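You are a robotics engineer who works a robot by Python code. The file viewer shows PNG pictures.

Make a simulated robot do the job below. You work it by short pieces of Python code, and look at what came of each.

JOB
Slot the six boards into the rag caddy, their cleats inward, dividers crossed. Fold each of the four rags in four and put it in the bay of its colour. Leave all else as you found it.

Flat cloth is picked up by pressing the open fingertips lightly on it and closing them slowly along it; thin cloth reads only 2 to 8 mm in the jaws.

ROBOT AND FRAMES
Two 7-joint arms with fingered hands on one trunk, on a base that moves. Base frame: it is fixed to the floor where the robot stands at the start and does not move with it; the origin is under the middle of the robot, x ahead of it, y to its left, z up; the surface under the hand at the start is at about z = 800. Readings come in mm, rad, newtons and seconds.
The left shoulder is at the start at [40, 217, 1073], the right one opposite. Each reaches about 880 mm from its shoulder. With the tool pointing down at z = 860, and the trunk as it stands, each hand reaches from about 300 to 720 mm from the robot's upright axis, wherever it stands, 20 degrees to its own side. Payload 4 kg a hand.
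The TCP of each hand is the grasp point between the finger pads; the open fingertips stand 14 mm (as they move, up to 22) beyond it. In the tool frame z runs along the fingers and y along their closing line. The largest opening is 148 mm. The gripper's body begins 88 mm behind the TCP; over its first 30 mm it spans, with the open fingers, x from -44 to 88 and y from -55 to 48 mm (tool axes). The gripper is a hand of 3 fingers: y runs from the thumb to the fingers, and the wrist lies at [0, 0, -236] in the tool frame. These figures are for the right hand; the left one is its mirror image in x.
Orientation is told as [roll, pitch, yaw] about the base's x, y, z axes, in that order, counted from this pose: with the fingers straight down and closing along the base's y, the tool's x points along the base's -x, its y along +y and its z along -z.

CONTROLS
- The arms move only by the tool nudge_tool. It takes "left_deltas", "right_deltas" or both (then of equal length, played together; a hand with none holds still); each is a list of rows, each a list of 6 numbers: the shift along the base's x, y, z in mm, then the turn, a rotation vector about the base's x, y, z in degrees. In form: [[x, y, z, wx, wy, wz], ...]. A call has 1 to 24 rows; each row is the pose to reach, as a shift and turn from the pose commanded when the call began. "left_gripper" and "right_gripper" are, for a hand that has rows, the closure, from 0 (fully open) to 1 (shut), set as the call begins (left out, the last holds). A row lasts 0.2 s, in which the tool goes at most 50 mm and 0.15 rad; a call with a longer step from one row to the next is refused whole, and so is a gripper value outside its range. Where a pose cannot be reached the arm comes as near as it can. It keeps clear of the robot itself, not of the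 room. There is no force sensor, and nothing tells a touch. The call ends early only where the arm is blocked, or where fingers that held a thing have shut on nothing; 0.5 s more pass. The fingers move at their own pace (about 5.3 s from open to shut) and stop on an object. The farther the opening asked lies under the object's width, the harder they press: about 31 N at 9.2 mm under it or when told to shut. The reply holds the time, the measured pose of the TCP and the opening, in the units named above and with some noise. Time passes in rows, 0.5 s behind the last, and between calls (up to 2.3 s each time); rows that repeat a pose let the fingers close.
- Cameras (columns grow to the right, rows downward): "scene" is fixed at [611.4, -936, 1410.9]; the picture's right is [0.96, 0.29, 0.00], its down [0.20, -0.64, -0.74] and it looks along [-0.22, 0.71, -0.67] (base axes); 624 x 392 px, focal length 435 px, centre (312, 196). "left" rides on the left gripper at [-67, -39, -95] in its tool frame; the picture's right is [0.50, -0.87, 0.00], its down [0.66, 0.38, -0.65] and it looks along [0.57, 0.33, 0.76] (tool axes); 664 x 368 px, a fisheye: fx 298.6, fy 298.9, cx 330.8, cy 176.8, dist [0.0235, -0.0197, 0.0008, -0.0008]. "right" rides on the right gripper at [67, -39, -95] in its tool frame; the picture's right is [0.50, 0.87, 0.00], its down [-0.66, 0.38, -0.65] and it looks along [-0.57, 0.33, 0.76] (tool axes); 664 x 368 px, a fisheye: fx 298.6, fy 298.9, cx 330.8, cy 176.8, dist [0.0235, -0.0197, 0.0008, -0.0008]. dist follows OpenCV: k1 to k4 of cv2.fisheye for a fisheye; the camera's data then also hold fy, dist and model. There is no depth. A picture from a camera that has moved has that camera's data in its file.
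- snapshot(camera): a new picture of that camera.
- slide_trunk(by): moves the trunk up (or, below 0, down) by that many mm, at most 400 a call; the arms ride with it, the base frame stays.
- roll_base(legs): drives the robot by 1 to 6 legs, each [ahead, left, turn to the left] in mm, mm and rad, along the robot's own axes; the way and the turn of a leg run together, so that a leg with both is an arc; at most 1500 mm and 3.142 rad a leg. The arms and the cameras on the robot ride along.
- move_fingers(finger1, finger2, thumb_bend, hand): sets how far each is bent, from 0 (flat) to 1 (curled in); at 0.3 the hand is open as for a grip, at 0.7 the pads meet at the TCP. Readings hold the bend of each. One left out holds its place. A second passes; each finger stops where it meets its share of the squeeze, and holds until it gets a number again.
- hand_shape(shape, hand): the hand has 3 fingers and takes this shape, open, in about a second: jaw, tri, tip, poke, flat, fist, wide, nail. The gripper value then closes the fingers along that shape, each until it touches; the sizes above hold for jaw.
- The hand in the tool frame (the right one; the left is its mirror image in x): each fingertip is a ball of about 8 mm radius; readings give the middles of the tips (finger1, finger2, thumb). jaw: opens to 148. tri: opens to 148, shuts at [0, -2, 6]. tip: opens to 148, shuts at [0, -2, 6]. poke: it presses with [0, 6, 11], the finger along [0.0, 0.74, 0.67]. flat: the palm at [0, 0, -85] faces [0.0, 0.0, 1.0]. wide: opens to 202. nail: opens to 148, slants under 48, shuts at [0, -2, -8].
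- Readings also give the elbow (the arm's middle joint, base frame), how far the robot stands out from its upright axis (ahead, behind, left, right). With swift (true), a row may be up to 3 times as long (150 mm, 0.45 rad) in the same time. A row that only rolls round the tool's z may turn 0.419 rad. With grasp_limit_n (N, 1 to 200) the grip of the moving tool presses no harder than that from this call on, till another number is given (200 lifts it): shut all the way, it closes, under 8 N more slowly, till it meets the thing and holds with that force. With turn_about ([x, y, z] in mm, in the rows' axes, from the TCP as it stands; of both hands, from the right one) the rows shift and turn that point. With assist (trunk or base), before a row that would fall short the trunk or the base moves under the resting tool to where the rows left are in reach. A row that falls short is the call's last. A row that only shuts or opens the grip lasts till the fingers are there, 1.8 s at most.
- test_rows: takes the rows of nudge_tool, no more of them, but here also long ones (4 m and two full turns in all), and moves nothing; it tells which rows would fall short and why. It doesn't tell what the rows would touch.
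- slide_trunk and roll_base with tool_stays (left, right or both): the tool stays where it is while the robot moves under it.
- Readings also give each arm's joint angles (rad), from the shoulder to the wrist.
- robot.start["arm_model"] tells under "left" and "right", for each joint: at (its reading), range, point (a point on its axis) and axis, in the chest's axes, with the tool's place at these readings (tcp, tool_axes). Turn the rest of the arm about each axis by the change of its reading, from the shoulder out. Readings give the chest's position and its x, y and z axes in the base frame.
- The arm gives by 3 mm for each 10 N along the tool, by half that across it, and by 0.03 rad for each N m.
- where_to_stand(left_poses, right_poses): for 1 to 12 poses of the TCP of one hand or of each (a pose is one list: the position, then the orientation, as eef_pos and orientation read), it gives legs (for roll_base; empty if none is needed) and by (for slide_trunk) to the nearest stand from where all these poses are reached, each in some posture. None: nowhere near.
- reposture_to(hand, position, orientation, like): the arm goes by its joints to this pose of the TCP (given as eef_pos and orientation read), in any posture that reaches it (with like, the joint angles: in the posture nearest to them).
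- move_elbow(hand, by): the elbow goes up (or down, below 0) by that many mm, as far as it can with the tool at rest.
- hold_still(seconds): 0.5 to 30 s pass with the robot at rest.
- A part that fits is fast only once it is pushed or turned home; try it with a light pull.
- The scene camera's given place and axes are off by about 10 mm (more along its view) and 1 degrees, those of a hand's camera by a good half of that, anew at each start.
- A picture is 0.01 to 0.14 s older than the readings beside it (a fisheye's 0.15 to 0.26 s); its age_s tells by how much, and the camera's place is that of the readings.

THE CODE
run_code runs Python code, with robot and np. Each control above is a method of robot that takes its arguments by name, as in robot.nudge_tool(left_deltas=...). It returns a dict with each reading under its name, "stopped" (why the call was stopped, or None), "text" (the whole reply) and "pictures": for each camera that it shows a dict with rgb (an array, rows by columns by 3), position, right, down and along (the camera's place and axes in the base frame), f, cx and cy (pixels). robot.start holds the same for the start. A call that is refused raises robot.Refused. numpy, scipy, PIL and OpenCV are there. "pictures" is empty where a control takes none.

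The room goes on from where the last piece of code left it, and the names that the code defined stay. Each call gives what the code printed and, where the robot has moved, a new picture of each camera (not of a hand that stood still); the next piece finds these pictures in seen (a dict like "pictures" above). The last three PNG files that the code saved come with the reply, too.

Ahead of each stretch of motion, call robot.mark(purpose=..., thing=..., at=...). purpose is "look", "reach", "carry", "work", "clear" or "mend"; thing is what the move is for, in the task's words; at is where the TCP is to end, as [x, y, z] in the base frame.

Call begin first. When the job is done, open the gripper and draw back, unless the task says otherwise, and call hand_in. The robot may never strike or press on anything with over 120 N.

Request:
begin()

```text
The code runs in /workdir/runs/start0.
time: 0.0
left_eef_pos: [451.2, -37.3, 1027.6]
left_orientation: [0.002, 0.002, 0.0]
left_finger_gap: 147.8
left_shape: jaw
left_bend: [0.3, 0.3, 0.3]
left_fingertips: [[-71.0, 41.1, 6.5], [71.3, 40.8, 6.6], [0.2, -82.1, 6.0]]
left_joint angles: [2.012, 0.122, -1.569, 1.497, -1.82, 2.033, -0.857]
left_elbow: [371.0, 231.0, 1230.0]
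right_eef_pos: [382.4, -452.1, 998.9]
right_orientation: [0.002, 0.002, 0.0]
right_finger_gap: 147.8
right_shape: jaw
right_bend: [0.3, 0.3, 0.3]
right_fingertips: [[71.0, 40.3, 6.3], [-70.7, 40.6, 6.1], [-0.5, -82.0, 5.3]]
right_joint angles: [-0.169, 2.285, 0.04, 1.841, -1.344, 1.494, 1.379]
right_elbow: [110.0, -492.0, 1305.0]
trunk travel left (down, up): [-243.0, 263.0]
robot x, y, heading: [-0.9, -1.3, -0.001]
stands out: [550.0, 280.0, 290.0, 570.0]
chest position: [4.1, -2.1, 1072.5]
chest axes: [[1.0, 0.0, -0.0038], [0.0, 1.0, 0.0019], [0.0038, -0.0019, 1.0]]
at 0 s; pictures: scene, right, left
```

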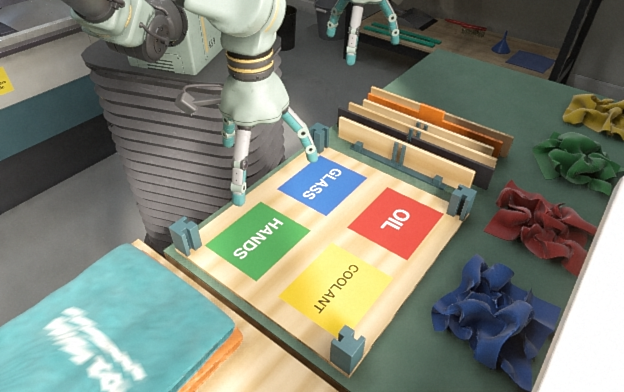

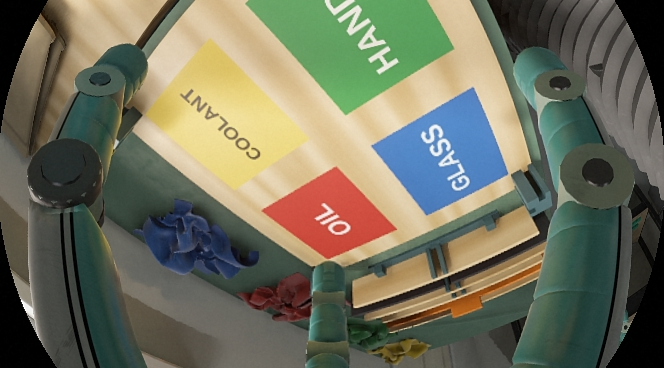

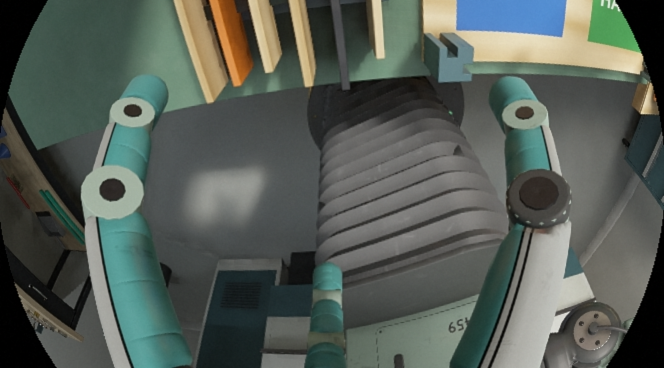

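```python
import numpy as np, cv2, pickle
from PIL import Image
print(robot.start.keys())
for k,p in robot.start['pictures'].items():
    print(k, {a:(b if a!='rgb' else b.shape) for a,b in p.items()})
print(robot.start['arm_model'])
def save(p,name,s=2,box=None):
    im=p['rgb'] if isinstance(p,dict) else p
    if box: im=im[box[1]:box[3],box[0]:box[2]]
    Image.fromarray(im).resize((im.shape[1]*s,im.shape[0]*s),Image.LANCZOS).save(name)
P0=robot.start['pictures']
save(P0['scene'],'a.png',3); save(P0['right'],'b.png',3); save(P0['left'],'c.png',3)
```

```text
dict_keys(['stopped', 'text', 'time', 'left_eef_pos', 'left_orientation', 'left_finger_gap', 'left_shape', 'left_bend', 'left_fingertips', 'left_joint angles', 'left_elbow', 'right_eef_pos', 'right_orientation', 'right_finger_gap', 'right_shape', 'right_bend', 'right_fingertips', 'right_joint angles', 'right_elbow', 'trunk travel left (down, up)', 'robot x, y, heading', 'stands out', 'chest position', 'chest axes', 'pictures', 'arm_model'])
scene {'position': array([ 611.4, -936. , 1410.9]), 'right': array([0.9566, 0.2915, 0.    ]), 'down': array([ 0.1965, -0.6448, -0.7387]), 'along': array([-0.2153,  0.7066, -0.6741]), 'f': 434.6, 'cx': 312.0, 'cy': 196.0, 'age_s': 0.037, 'rgb': (392, 624, 3)}
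right {'position': array([ 315.1, -491.6, 1094. ]), 'right': array([-4.991e-01,  8.665e-01, -1.000e-04]), 'down': array([0.6555, 0.3777, 0.654 ]), 'along': array([ 0.5667,  0.3265, -0.7565]), 'f': 298.6, 'cx': 330.8, 'cy': 176.8, 'fy': 298.9, 'dist': array([ 0.0235, -0.0197,  0.0008, -0.0008]), 'model': 'fisheye', 'age_s': 0.213, 'rgb': (368, 664, 3)}
left {'position': array([ 518.7,  -76.2, 1121.3]), 'right': array([-5.00e-01, -8.66e-01, -1.00e-04]), 'down': array([-0.6558,  0.3786,  0.6532]), 'along': array([-0.5656,  0.3266, -0.7572]), 'f': 298.6, 'cx': 330.8, 'cy': 176.8, 'fy': 298.9, 'dist': array([ 0.0235, -0.0197,  0.0008, -0.0008]), 'model': 'fisheye', 'age_s': 0.199, 'rgb': (368, 664, 3)}
{'left': {'at': [2.01149, 0.1227, -1.56835, 1.49679, -1.81985, 2.03313, -0.85661], 'range': [[-1.15192, 2.96706], [-0.40143, 2.56563], [-2.56563, 2.56563], [0.03491, 2.51327], [-2.86234, 2.86234], [-2.86234, 2.86234], [-3.00197, 3.00197]], 'point': [[35.9, 148.5, 0.7], [35.9, 218.6, 0.5], [134.1, 232.1, 47.3], [366.4, 233.8, 158.1], [408.6, 152.5, 178.6], [441.8, -32.7, 195.2], [442.2, -32.8, 140.2]], 'axis': [[0.0, -1.0, 0.0019], [-0.4301, 0.0017, 0.9028], [-0.896, -0.1232, -0.4266], [0.4304, -0.0041, -0.9027], [-0.1755, 0.9805, -0.0882], [0.5634, 0.6561, 0.5021], [-0.0067, 0.0028, 1.0]], 'slides': [False, False, False, False, False, False, False], 'tcp': [443.4, -33.3, -40.5], 'tool_axes': [[-1.0, -0.0007, -0.0067], [-0.0007, 1.0, -0.0028], [0.0067, -0.0028, -1.0]]}, 'right': {'at': [-0.16912, 2.28533, 0.04067, 1.84185, -1.34338, 1.49365, 1.37933], 'range': [[-1.15192, 2.96706], [-0.40143, 2.56563], [-2.56563, 2.56563], [0.03491, 2.51327], [-2.86234, 2.86234], [-2.86234, 2.86234], [-3.00197, 3.00197]], 'point': [[35.9, -144.3, 1.2], [35.9, -214.5, 1.4], [47.7, -297.1, 72.4],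 [105.1, -489.1, 233.9], [198.4, -490.6, 224.7], [373.3, -447.6, 167.5], [373.6, -447.8, 112.5]], 'axis': [[0.0, -1.0, 0.0019], [-0.9864, 0.0003, 0.1646], [0.1078, -0.7541, 0.6478], [0.0842, 0.6562, 0.7499], [0.9256, 0.2273, -0.3027], [0.168, 0.8489, -0.5012], [0.0062, -0.0024, -1.0]], 'slides': [False, False, False, False, False, False, False], 'tcp': [374.7, -448.2, -68.2], 'tool_axes': [[-1.0, 0.0002, -0.0062], [0.0002, 1.0, -0.0024], [0.0062, -0.0024, -1.0]]}}
at 0 s; pictures: a.png, b.png, c.png
```

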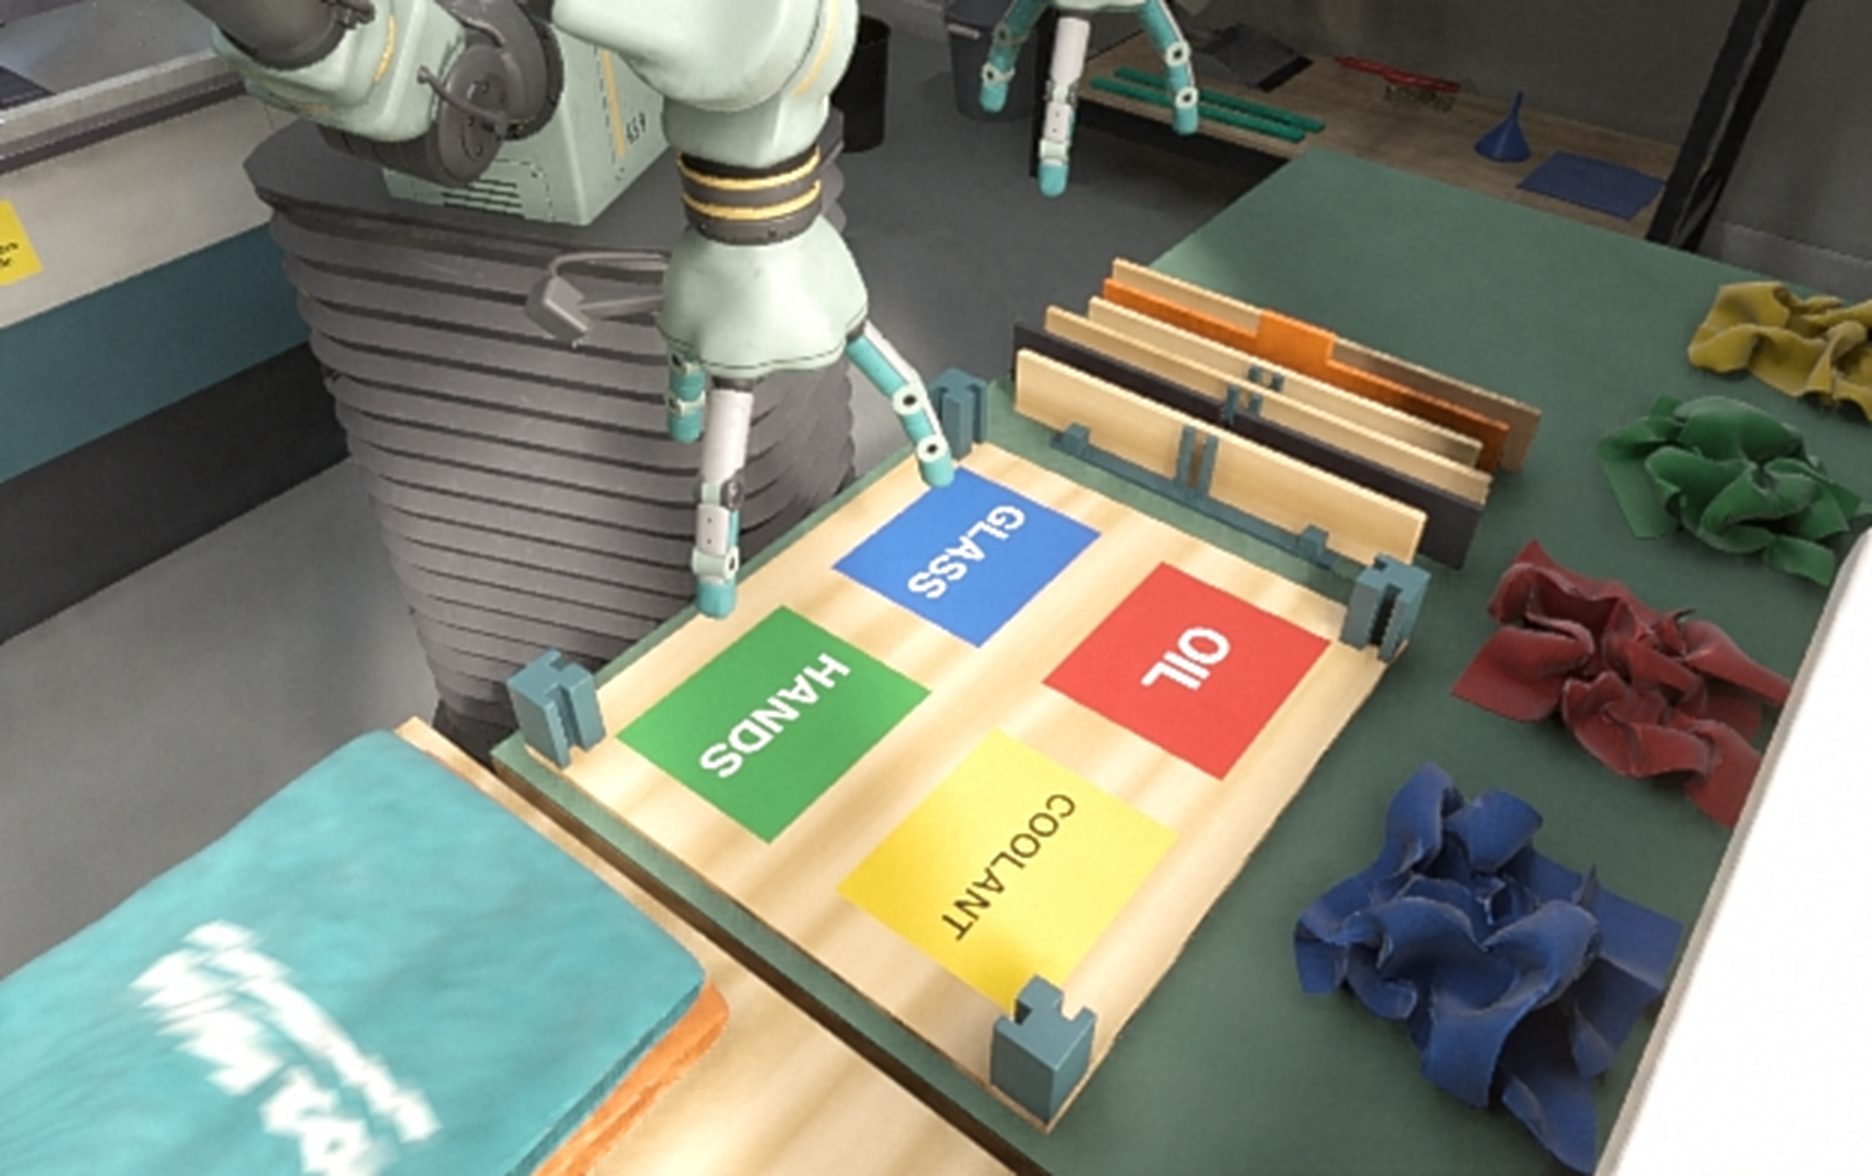

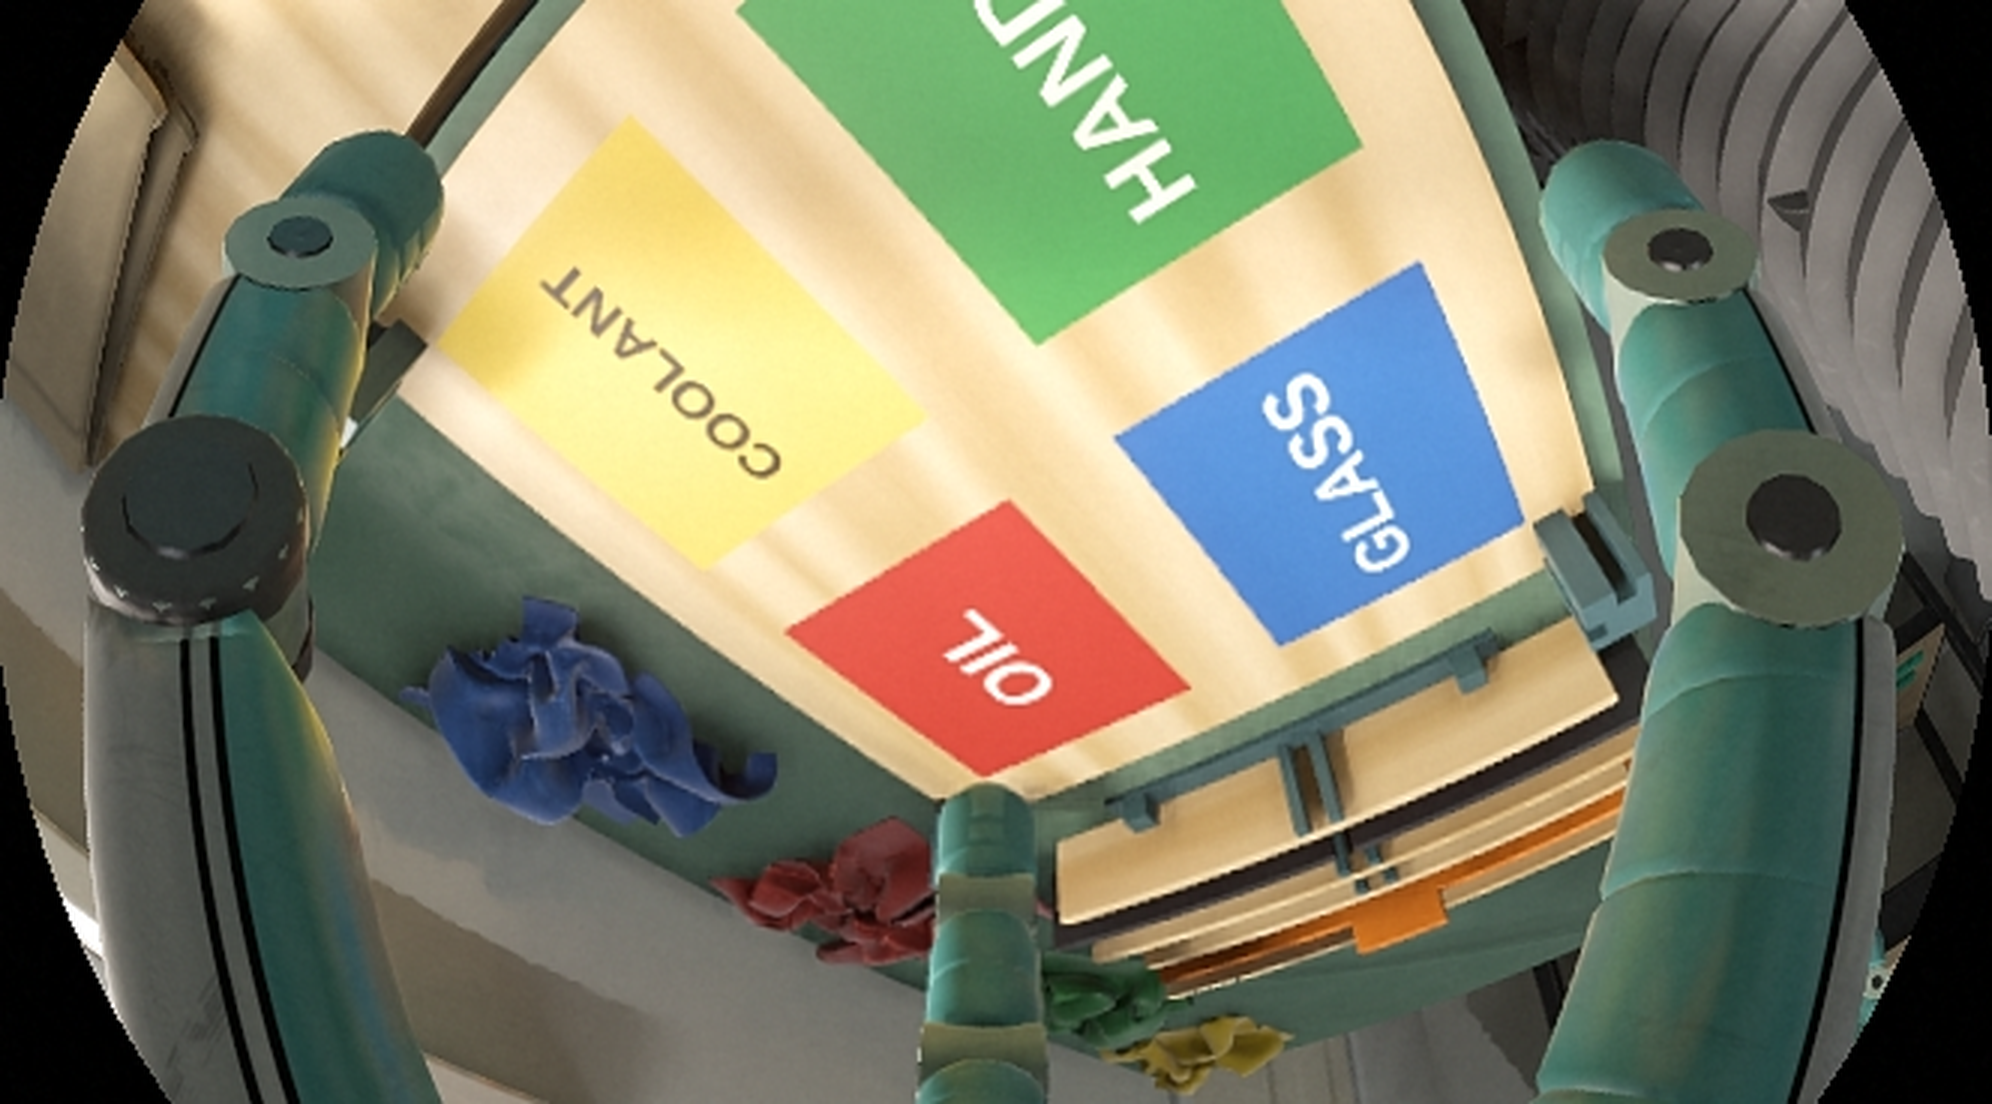

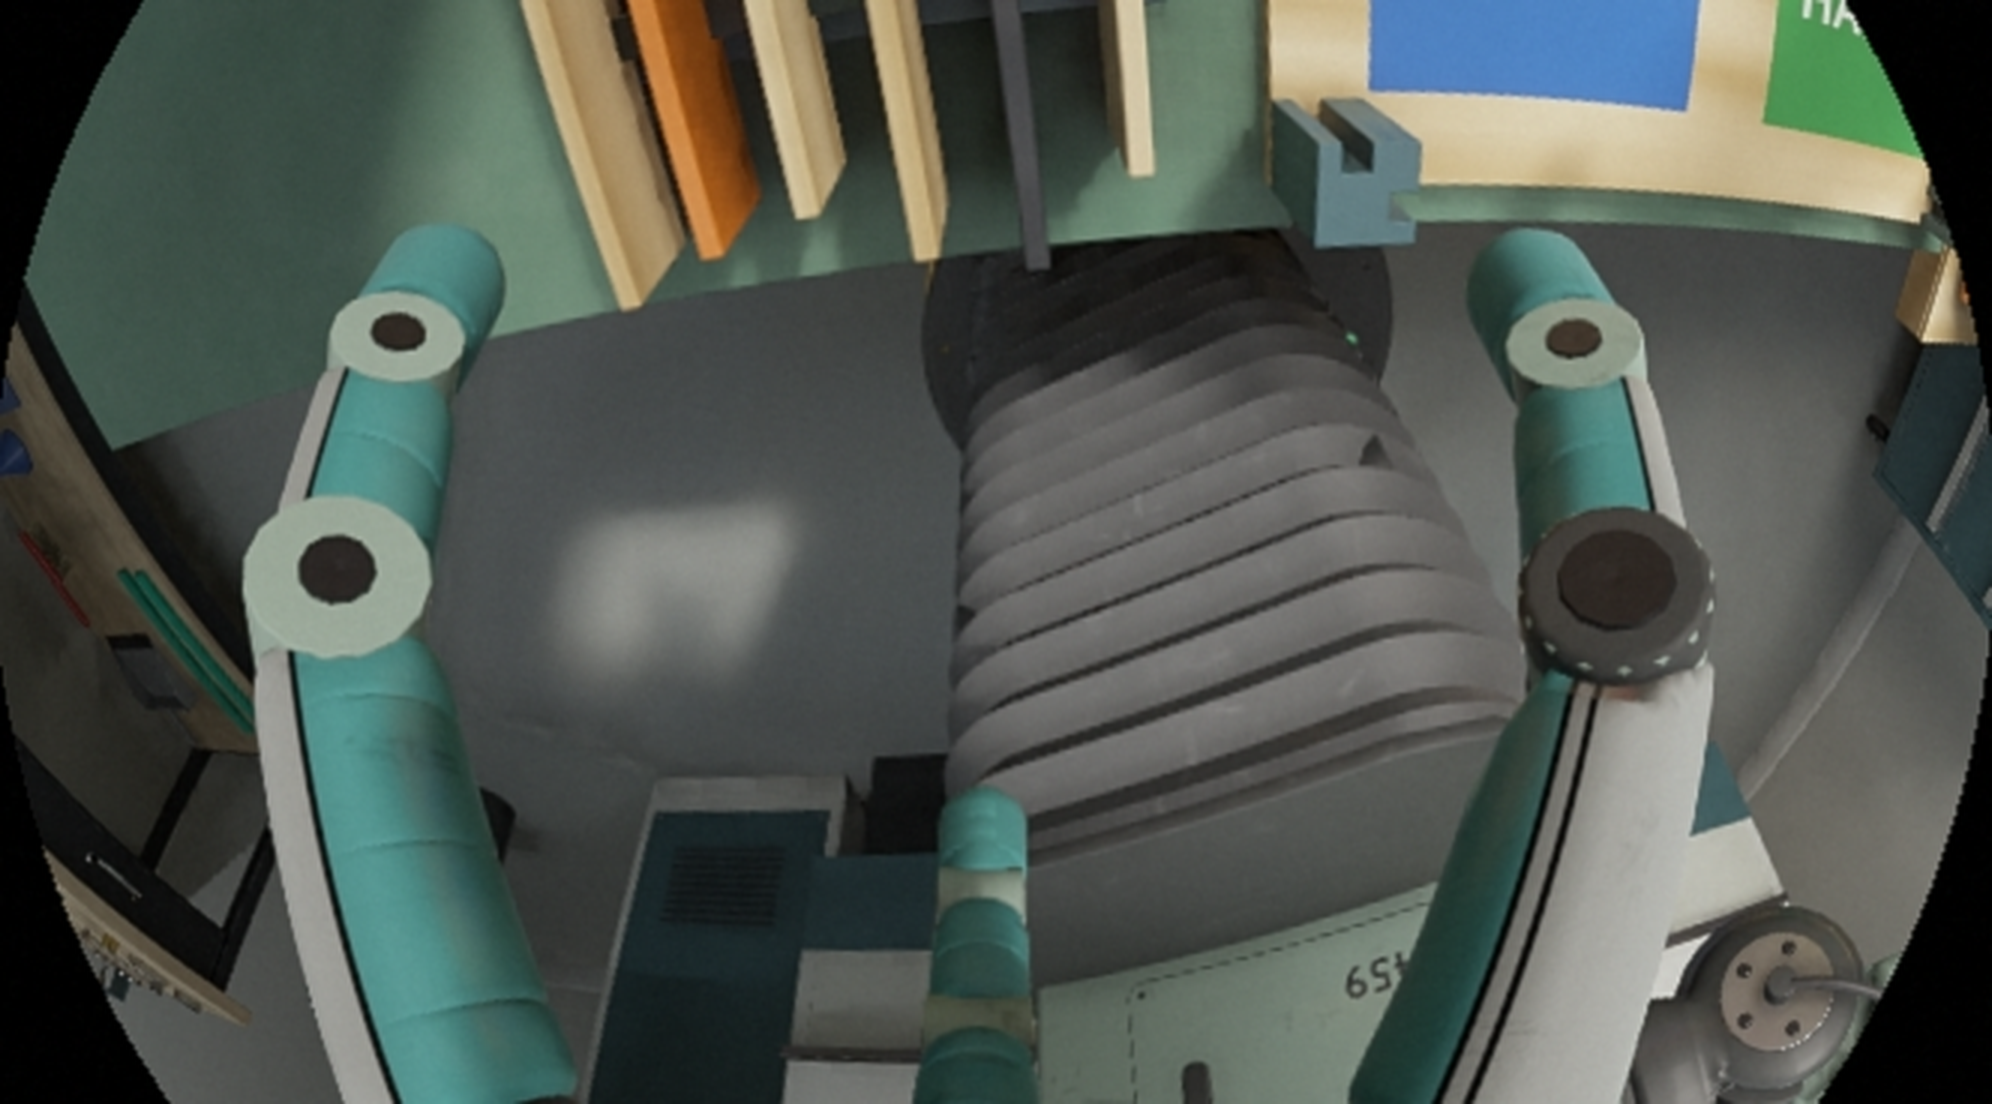

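```python
from scipy.spatial.transform import Rotation as Rot
from scipy.optimize import least_squares
np.set_printoptions(precision=1,suppress=True,linewidth=160)
def camR(p): return np.array([p['right'],p['down'],p['along']],float)  # rows
def ray(p,uv):
    uv=np.atleast_2d(np.array(uv,float))
    if p.get('model')=='fisheye':
        x=(uv[:,0]-p['cx'])/p['f']; y=(uv[:,1]-p['cy'])/p['fy']
        td=np.hypot(x,y); th=td.copy(); k=p['dist']
        for _ in range(15):
            f=th*(1+k[0]*th**2+k[1]*th**4+k[2]*th**6+k[3]*th**8)-td
            df=1+3*k[0]*th**2+5*k[1]*th**4+7*k[2]*th**6+9*k[3]*th**8
            th=th-f/df
        s=np.sin(th)/np.maximum(td,1e-9)
        d=np.stack([x*s,y*s,np.cos(th)],1)
    else:
        d=np.stack([(uv[:,0]-p['cx'])/p['f'],(uv[:,1]-p['cy'])/p['f'],np.ones(len(uv))],1)
        d/=np.linalg.norm(d,axis=1,keepdims=True)
    return d@camR(p)
def proj(p,X):
    X=np.atleast_2d(np.array(X,float)); c=(X-p['position'])@camR(p).T
    if p.get('model')=='fisheye':
        r=np.hypot(c[:,0],c[:,1]); th=np.arctan2(r,c[:,2]); k=p['dist']
        td=th*(1+k[0]*th**2+k[1]*th**4+k[2]*th**6+k[3]*th**8)
        s=td/np.maximum(r,1e-9)
        return np.stack([p['cx']+p['f']*c[:,0]*s,p['cy']+p['fy']*c[:,1]*s],1)
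    return np.stack([p['cx']+p['f']*c[:,0]/c[:,2],p['cy']+p['f']*c[:,1]/c[:,2]],1)
def onz(p,uv,z):
    d=ray(p,uv); t=(z-p['position'][2])/d[:,2]
    return p['position']+d*t[:,None]
def tri(obs):
    A=np.zeros((3,3));b=np.zeros(3)
    for p,uv in obs:
        d=ray(p,uv)[0]; M=np.eye(3)-np.outer(d,d); A+=M; b+=M@p['position']
    X=np.linalg.solve(A,b)
    return X,[float(np.round(np.linalg.norm(proj(p,X)[0]-uv),1)) for p,uv in obs]
def U(x,y,s=3,box=(0,0)): return np.array([(x+0.5)/s-0.5+box[0],(y+0.5)/s-0.5+box[1]])
S,Rr,L=P0['scene'],P0['right'],P0['left']
pts={'blue_a':[(S,U(832,567)),(Rr,U(1421,262)),(L,U(1688,110))],
'blue_b':[(S,U(977,648)),(Rr,U(1114,437))],
'blue_c':[(S,U(1101,534)),(Rr,U(1281,647))],
'blue_d':[(Rr,U(1525,522)),(L,U(1369,90))],
'green_a':[(S,U(782,605)),(Rr,U(1363,146)),(L,U(1763,123))],
'green_b':[(S,U(931,691)),(Rr,U(1040,346))],
'green_c':[(S,U(769,844)),(Rr,U(736,12))],
'red_a':[(S,U(1043,682)),(Rr,U(1009,499))],
'red_b':[(S,U(1163,562)),(Rr,U(1191,688))],
'red_c':[(S,U(1331,641)),(Rr,U(984,778))],
'red_d':[(S,U(1222,780)),(Rr,U(784,632))],
'yel_a':[(S,U(998,728)),(Rr,U(927,419))],
'yel_b':[(S,U(1178,833)),(Rr,U(708,571))],
'yel_c':[(S,U(835,888)),(Rr,U(631,114))],
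'b1_near':[(S,U(1018,351)),(Rr,U(1618,700)),(L,U(1153,175))],
'b1_far':[(S,U(1424,516)),(Rr,U(1060,922))],
'b2_near':[(S,U(1015,324)),(L,U(1048,268))],
'b3_near':[(S,U(1047,309)),(L,U(940,260))],
'b4_near':[(S,U(1089,300)),(L,U(820,217))],
'b5_near':[(S,U(1104,283)),(L,U(723,257))],
'b6_near':[(S,U(1113,262)),(L,U(641,307))],
}
for k,o in pts.items():
    X,e=tri(o); print(k,X,e)
print('table corners',onz(S,[U(1313,148),U(492,750)],800), onz(L,[U(112,450),U(1270,229)],800))
print('rags',onz(S,[U(1480,950),U(1630,690),U(1720,480),U(1790,340)],815))
```

```text
blue_a [ 340.3 -301.1  808.5] [1.1, 2.4, 0.7]
blue_b [ 461.6 -353.7  811.3] [0.3, 0.4]
blue_c [ 516.  -218.3  815.6] [1.3, 1.9]
blue_d [ 398.8 -160.3  812.6] [0.8, 1.1]
green_a [ 320.6 -347.2  807.2] [1.1, 1.8, 0.8]
green_b [ 443.5 -398.1  809.4] [0.1, 0.2]
green_c [ 388.1 -540.3  810.3] [2.4, 4.2]
red_a [ 509.3 -372.   811. ] [0.3, 0.5]
red_b [ 563.2 -235.8  814.4] [0.8, 1.1]
red_c [ 680.4 -287.1  817.5] [0.1, 0.1]
red_d [ 627.9 -423.6  815.4] [1.0, 1.2]
yel_a [ 491.8 -418.4  811.1] [0.7, 1.1]
yel_b [ 609.4 -468.   814.4] [0.9, 1.2]
yel_c [ 433.9 -558.8  811.9] [3.0, 4.7]
b1_near [421.2 -76.8 867. ] [3.0, 3.7, 3.7]
b1_far [ 723.  -211.3  872. ] [0.2, 0.3]
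b2_near [404.7 -32.  855.8] [1.2, 3.0]
b3_near [424.8  -4.  857.5] [1.2, 3.2]
b4_near [456.1  19.7 858.1] [1.7, 4.3]
b5_near [461.7  55.8 855.6] [1.7, 4.2]
b6_near [463.1  91.3 857.1] [2.0, 4.8]
table corners [[ 602.9  516.6  800. ]
 [ 198.3 -514.9  800. ]] [[ 622.4  519.5  800. ]
 [ 358.9 -107.4  800. ]]
rags [[ 772.5 -495.5  815. ]
 [ 862.7 -274.7  815. ]
 [ 945.   -25.6  815. ]
 [1028.4  204.8  815. ]]
at 0 s; pictures: none, as the robot has not moved
```

```python
import time,datetime
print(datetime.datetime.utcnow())
def snap(cam,n=1):
    acc=None
    for i in range(n):
        r=robot.snapshot(camera=cam); p=r['pictures'][cam]
        acc=p['rgb'].astype(float) if acc is None else acc+p['rgb']
    p=dict(p); p['rgb']=np.clip(acc/n+0.5,0,255).astype(np.uint8); p['r']={k:v for k,v in r.items() if k not in('pictures','text')}
    return p
t=time.time()
S=snap('scene',4); print(time.time()-t, S['r']['time'])
Rr=snap('right',3); L=snap('left',3)
print(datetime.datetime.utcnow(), L['r'])
save(S,'a.png',8,(300,75,530,230)); save(Rr,'b.png',8,(340,150,570,350)); save(L,'c.png',6,(160,0,490,120))
```

```text
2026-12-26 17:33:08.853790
Traceback (most recent call last):
  File "code3", line 12, in <module>
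    S=snap('scene',4); print(time.time()-t, S['r']['time'])
                                            ~~~~~~^^^^^^^^
KeyError: 'time'
at 0 s; pictures: none, as the robot has not moved
```

```python
print(S['r'])
Rr=snap('right',3); L=snap('left',3)
print(L['r'], L['position'], Rr['position'])
save(S,'a.png',8,(300,75,530,230)); save(Rr,'b.png',8,(340,150,570,350)); save(L,'c.png',6,(160,0,490,120))
```

```text
{'stopped': None, 'taken': ''}
{'stopped': None, 'taken': ''} [ 518.7  -76.2 1121.3] [ 315.1 -491.6 1094. ]
at 0 s; pictures: a.png, b.png, c.png
```

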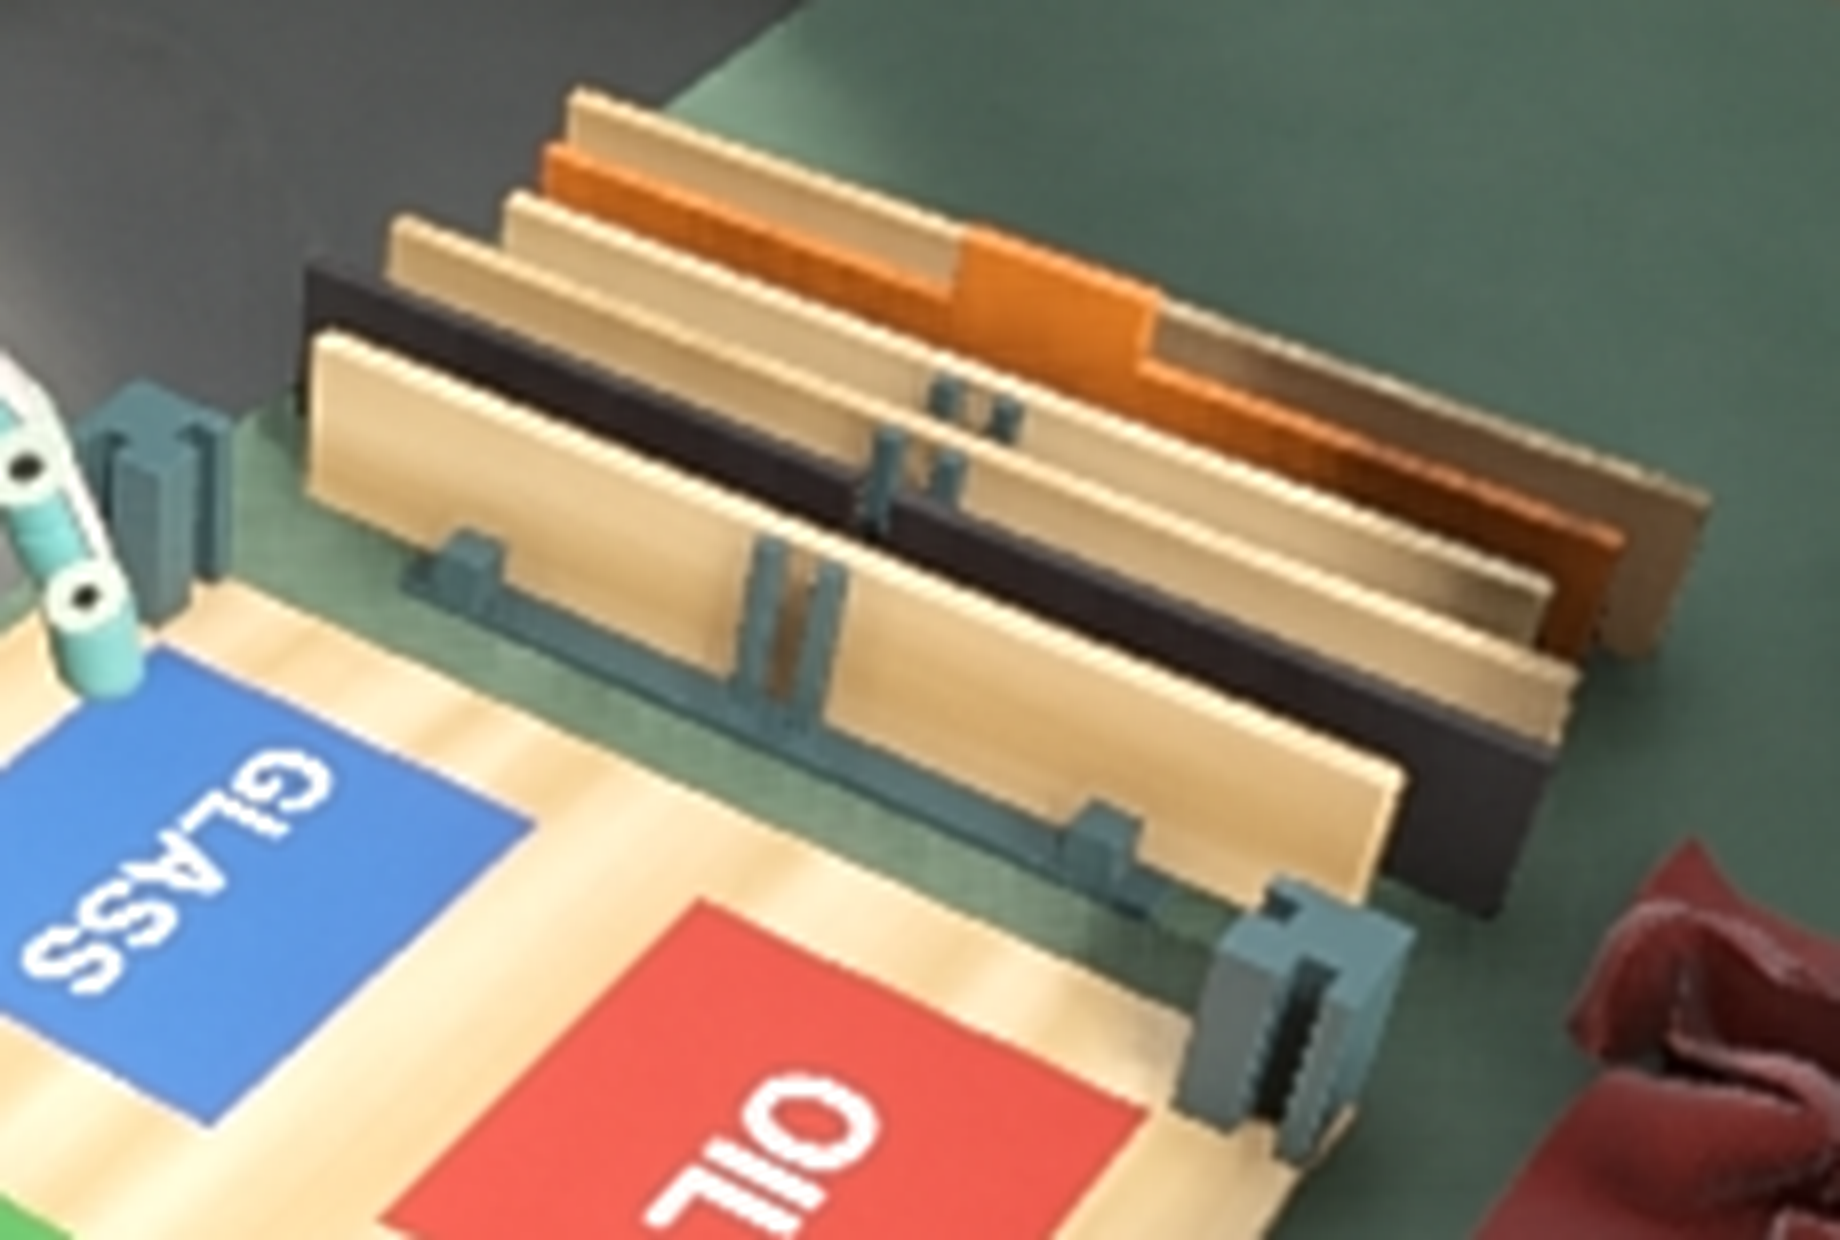

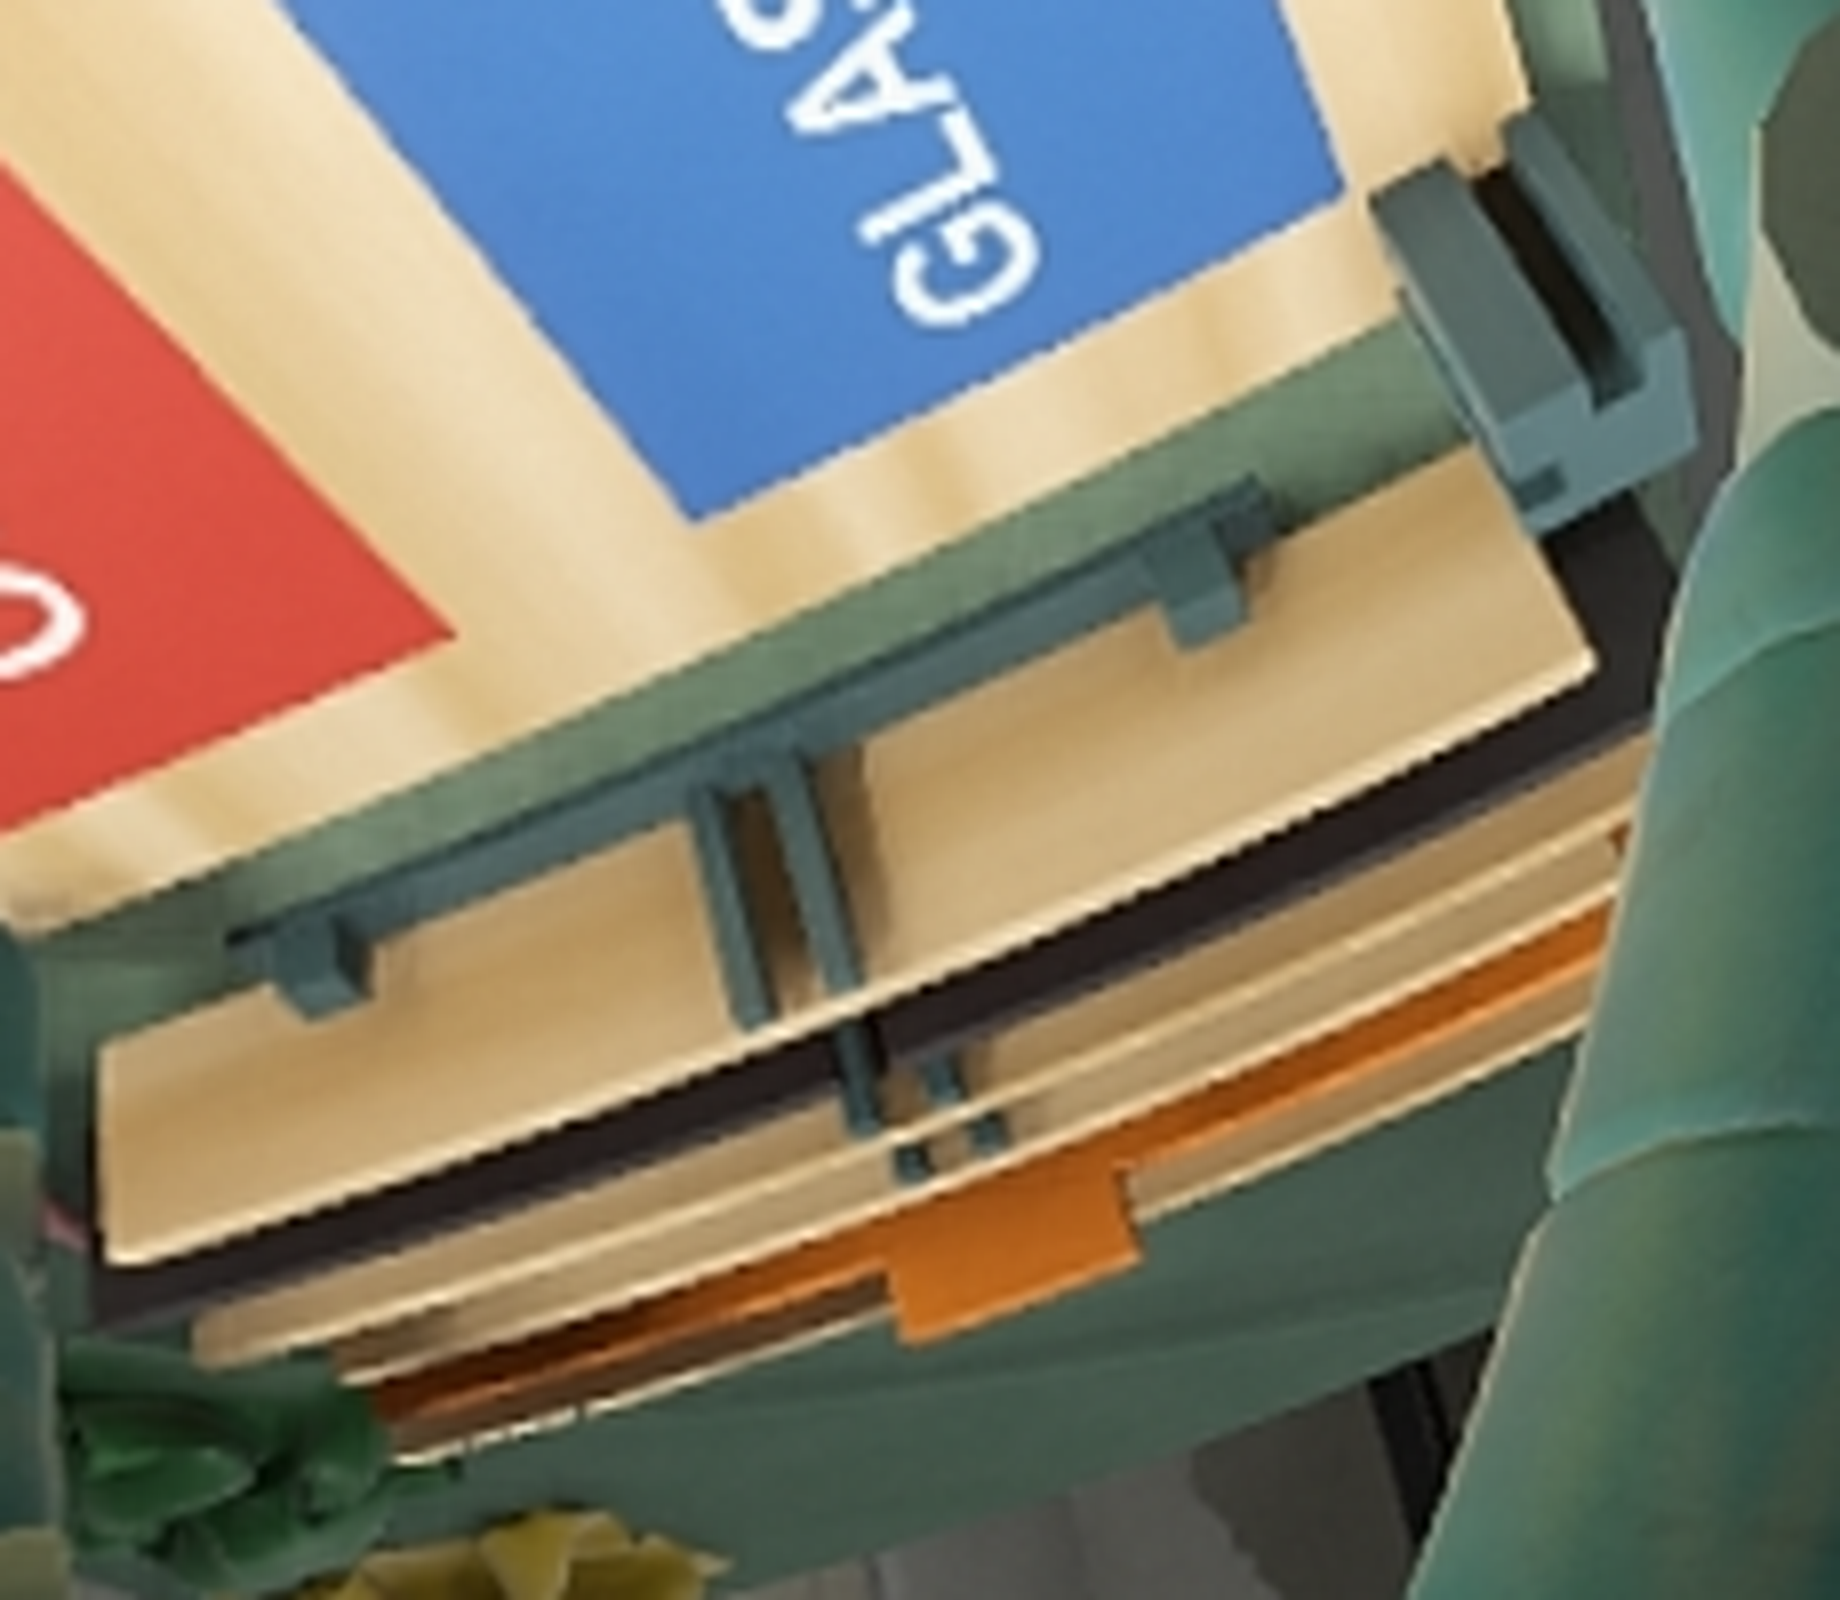

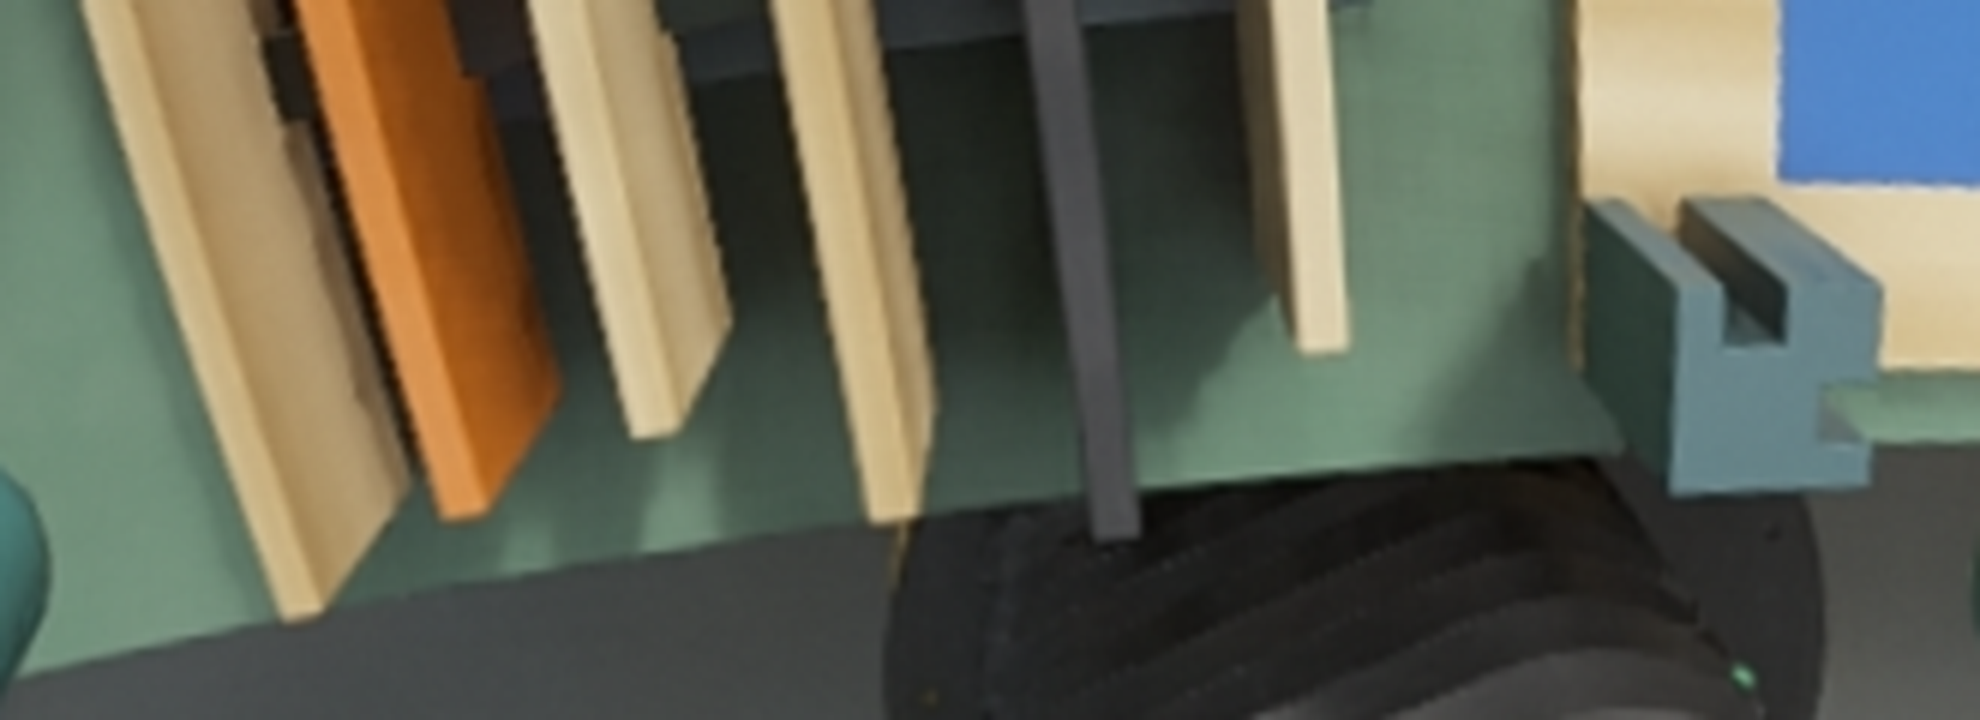

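```python
AM=robot.start['arm_model']
def rodr(a,t):
    a=np.array(a,float); a=a/np.linalg.norm(a); K=np.array([[0,-a[2],a[1]],[a[2],0,-a[0]],[-a[1],a[0],0]])
    return np.eye(3)+np.sin(t)*K+(1-np.cos(t))*K@K
def fk(h,q,full=False):
    m=AM[h]; R=np.eye(3); t=np.zeros(3); ax=[];pt=[]
    for i in range(7):
        a=np.array(m['axis'][i]);p=np.array(m['point'][i])
        ax.append(R@a); pt.append(R@p+t)
        Ri=rodr(a,q[i]-m['at'][i]); t=t+R@(p-Ri@p); R=R@Ri
    P=R@np.array(m['tcp'])+t; Rt=R@np.array(m['tool_axes']).T
    return (P,Rt,np.array(ax),np.array(pt)) if full else (P,Rt)
R0=np.diag([-1.,1,-1])
def ori2R(o): return Rot.from_euler('xyz',o).as_matrix()@R0
def R2ori(R): return Rot.from_matrix(R@R0).as_euler('xyz')
def Rz(d): return Rot.from_euler('z',d,degrees=True).as_matrix()
def ik(h,P,R,q0,it=60,qref=None):
    q=np.array(q0,float); lim=np.array(AM[h]['range'])
    for i in range(it):
        p,r,ax,pt=fk(h,q,True)
        e=np.r_[(P-p)/300,Rot.from_matrix(R@r.T).as_rotvec()]
        if np.linalg.norm(e)<1e-3: break
        J=np.vstack([np.cross(ax,p-pt).T/300,ax.T])
        n=np.linalg.norm(e)
        if n>0.3: e=e*0.3/n
        W=np.ones(7)
        for k in range(2):
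            Jw=J*W
            dq=W*(Jw.T@np.linalg.solve(Jw@Jw.T+0.002*np.eye(6),e))
            bad=((q+dq<lim[:,0]+.03)|(q+dq>lim[:,1]-.03))
            if not bad.any(): break
            W[bad]=0
        q=np.clip(q+dq,lim[:,0]+.03,lim[:,1]-.03)
    p,r=fk(h,q)
    return q,np.linalg.norm(P-p),np.degrees(np.linalg.norm(Rot.from_matrix(R@r.T).as_rotvec()))
TH=-22.3
def T2B(u,v,z=0): return Rz(TH)@np.array([u,v,0.])+[0,0,z]
def B2T(X): return np.array(X,float)@Rz(TH)
def tochest(P,R,st):
    c=np.array([st[0],st[1],st[3]]); Rc=Rz(st[2]); c=c+Rc@np.array([5,0,0])
    return Rc.T@(P-c),Rc.T@R
def path_ik(h,way,st,q0,verbose=True):
    q=np.array(q0); prev=None; out=[]
    for (nm,P,yaw) in way:
        if prev is not None:
            n=int(max(np.linalg.norm(P-prev[0])/60,abs(yaw-prev[1])/15))+1
        else: n=1;prev=(P,yaw)
        for s in range(1,n+1):
            Pi=prev[0]+(P-prev[0])*s/n; yi=prev[1]+(yaw-prev[1])*s/n
            q,e,a=ik(h,*tochest(Pi,Rz(yi)@R0,st),q)
        prev=(P,yaw); out.append((nm,q.copy(),e,a))
        if verbose: print(nm,int(yaw),np.round(q,2).tolist(),round(e,1),round(a,1))
    return out
for h in('left','right'):
    pt=np.array(AM[h]['point']); print(np.linalg.norm(pt[3]-pt[1]),np.linalg.norm(pt[5]-pt[3]),np.linalg.norm(np.array(AM[h]['tcp'])-pt[5]))
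# column silhouette
for uv in [U(852,470),U(845,200),U(815,520),U(440,720),U(300,320)]:
    d=ray(S,uv)[0]; p=S['position']; t=-(p[:2]@d[:2])/(d[:2]@d[:2]); X=p+t*d; print('sil',X,np.hypot(*X[:2]))
for uv in [U(922,330),U(1392,320),U(1376,445),U(962,612)]:
    d=ray(L,uv)[0]; p=L['position']; t=-(p[:2]@d[:2])/(d[:2]@d[:2]); X=p+t*d; print('silL',X,np.hypot(*X[:2]))
b=T2B(80,0)
st=(b[0],b[1],0,1072)
way=[('s',np.array([382+b[0],-452+b[1],999.]),0),('b1',T2B(585,85,850),TH),('Lw',T2B(585,20,850),TH),('b3',T2B(585,158,850),TH),('near',T2B(410,-178,850),TH+90),('b6',T2B(585,262,850),TH+180),('far',T2B(760,-178,850),TH+270),('b4',T2B(585,193,850),TH),('Rw',T2B(585,-375,850),TH+180),('b2',T2B(585,122,850),TH),('c',T2B(585,-178,850),TH+90)]
o=path_ik('right',way,st,AM['right']['at'])
```

```text
366.4683478828697 279.43482245418164 235.70619423341424
366.40148744239565 279.39658194043824 235.7049214590141
sil [208.1  82.4 583.2] 223.82480805624905
sil [215.1  83.6 884.3] 230.7692982851705
sil [165.5  73.1 512.7] 180.98548679045214
sil [-178.1 -188.   356.2] 259.0314105956739
sil [-173.2 -179.6  844.9] 249.50814032088465
silL [173.3 209.5 286.6] 271.92547304714736
silL [  62.8 -211.5  461.9] 220.62682112556683
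silL [  21.7 -148.8  556.8] 150.38443299281911
silL [117.5 182.3 659.8] 216.8757158246736
s 0 [-0.19, 2.28, 0.04, 1.83, -1.34, 1.49, 1.37] 0.1 0.0
b1 -22 [-1.12, 2.52, 1.02, 1.93, -1.67, 1.27, 2.77] 52.2 7.0
Lw -22 [-1.12, 2.52, 0.97, 1.91, -1.69, 1.33, 2.71] 12.0 1.7
b3 -22 [-1.12, 2.52, 1.05, 1.94, -1.65, 1.18, 2.83] 99.6 12.8
near 67 [-0.56, 2.17, 0.3, 2.47, -1.68, 1.16, 1.13] 42.7 6.3
b6 157 [-1.12, 2.48, 1.09, 1.98, -1.64, 1.04, -0.24] 179.5 21.4
far 247 [-1.12, 2.37, 0.69, 1.24, -1.45, 1.41, -2.94] 0.0 0.0
b4 -22 [-1.12, 2.54, 1.06, 1.93, -1.64, 1.14, 2.85] 118.9 15.0
Rw 157 [-0.16, 1.37, 0.41, 1.89, -2.57, 2.37, -1.82] 0.0 0.0
b2 -22 [1.32, 0.35, -1.15, 1.62, -2.75, 2.45, 2.19] 0.0 0.0
c 67 [1.39, 1.21, -1.31, 2.08, -2.28, 2.08, 0.54] 0.0 0.0
at 0 s; pictures: none, as the robot has not moved
```

```python
def ik2(h,P,R,q0,it=25,kn=0.08):
    q=np.array(q0,float); lim=np.array(AM[h]['range']); mid=lim.mean(1); hw=(lim[:,1]-lim[:,0])/2
    for i in range(it):
        p,r,ax,pt=fk(h,q,True)
        e=np.r_[(P-p)/300,Rot.from_matrix(R@r.T).as_rotvec()]
        J=np.vstack([np.cross(ax,p-pt).T/300,ax.T])
        n=np.linalg.norm(e)
        if n>0.3: e=e*0.3/n
        g=-((q-mid)/hw)**5
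        W=np.ones(7)
        for k in range(2):
            Jw=J*W; Ji=Jw.T@np.linalg.inv(Jw@Jw.T+0.001*np.eye(6))
            dq=W*(Ji@e+(kn*(np.eye(7)-Ji@Jw)@(g*W) if i<it-4 else 0))
            bad=((q+dq<lim[:,0]+.03)|(q+dq>lim[:,1]-.03))
            if not bad.any(): break
            W[bad]=0
        q=np.clip(q+dq,lim[:,0]+.03,lim[:,1]-.03)
    p,r=fk(h,q)
    return q,np.linalg.norm(P-p),np.degrees(np.linalg.norm(Rot.from_matrix(R@r.T).as_rotvec()))
for dz in (-220,-320,-420):
    print('TCP below chest',dz)
    for x in range(750,150,-100):
        row=[]
        q=np.array(AM['right']['at'])
        for y in range(-700,350,100):
            lo=None
            P=np.array([x,y,dz],float)
            ang=np.degrees(np.arctan2(y+215,x-36))
            qq,e,a=ik2('right',P,Rz(ang+100)@R0,q,it=40)
            if e<3: q=qq; row.append('%4d'%(ang+100+np.degrees(qq[6])))
            else: row.append('   .')
        print(x,' '.join(row))
```

```text
TCP below chest -220
750    .    .    .    .    .    .    .    .    .    .    .
650    .    .    .    .    .    .    .    .    .    .    .
550    .    .   62   83  100    .    .    .    .    .    .
450    .   55   78   99  118  133    .    .    .    .    .
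350   39   64   87  110  133  153    .    .    .    .    .
250   42   65   89  114    .    .    .    .    .    .    .
TCP below chest -320
750    .    .    .    .    .    .    .    .    .    .    .
650    .    .    .    .    .    .    .    .    .    .    .
550    .    .    .    .    .    .    .    .    .    .    .
450    .   48   78  106  128    .    .    .    .    .    .
350   42   70   97  124  150    .    .    .    .    .    .
250   47   74  102  121    .    .    .    .    .    .    .
TCP below chest -420
750    .    .    .    .    .    .    .    .    .    .    .
650    .    .    .    .    .    .    .    .    .    .    .
550    .    .    .    .    .    .    .    .    .    .    .
450    .    .    .    .    .    .    .    .    .    .    .
350   35   65   87  105  124  144  161  171  171  163    .
250   48   79  105  115  133  162  181  191  191  177    .
at 0 s; pictures: none, as the robot has not moved
```

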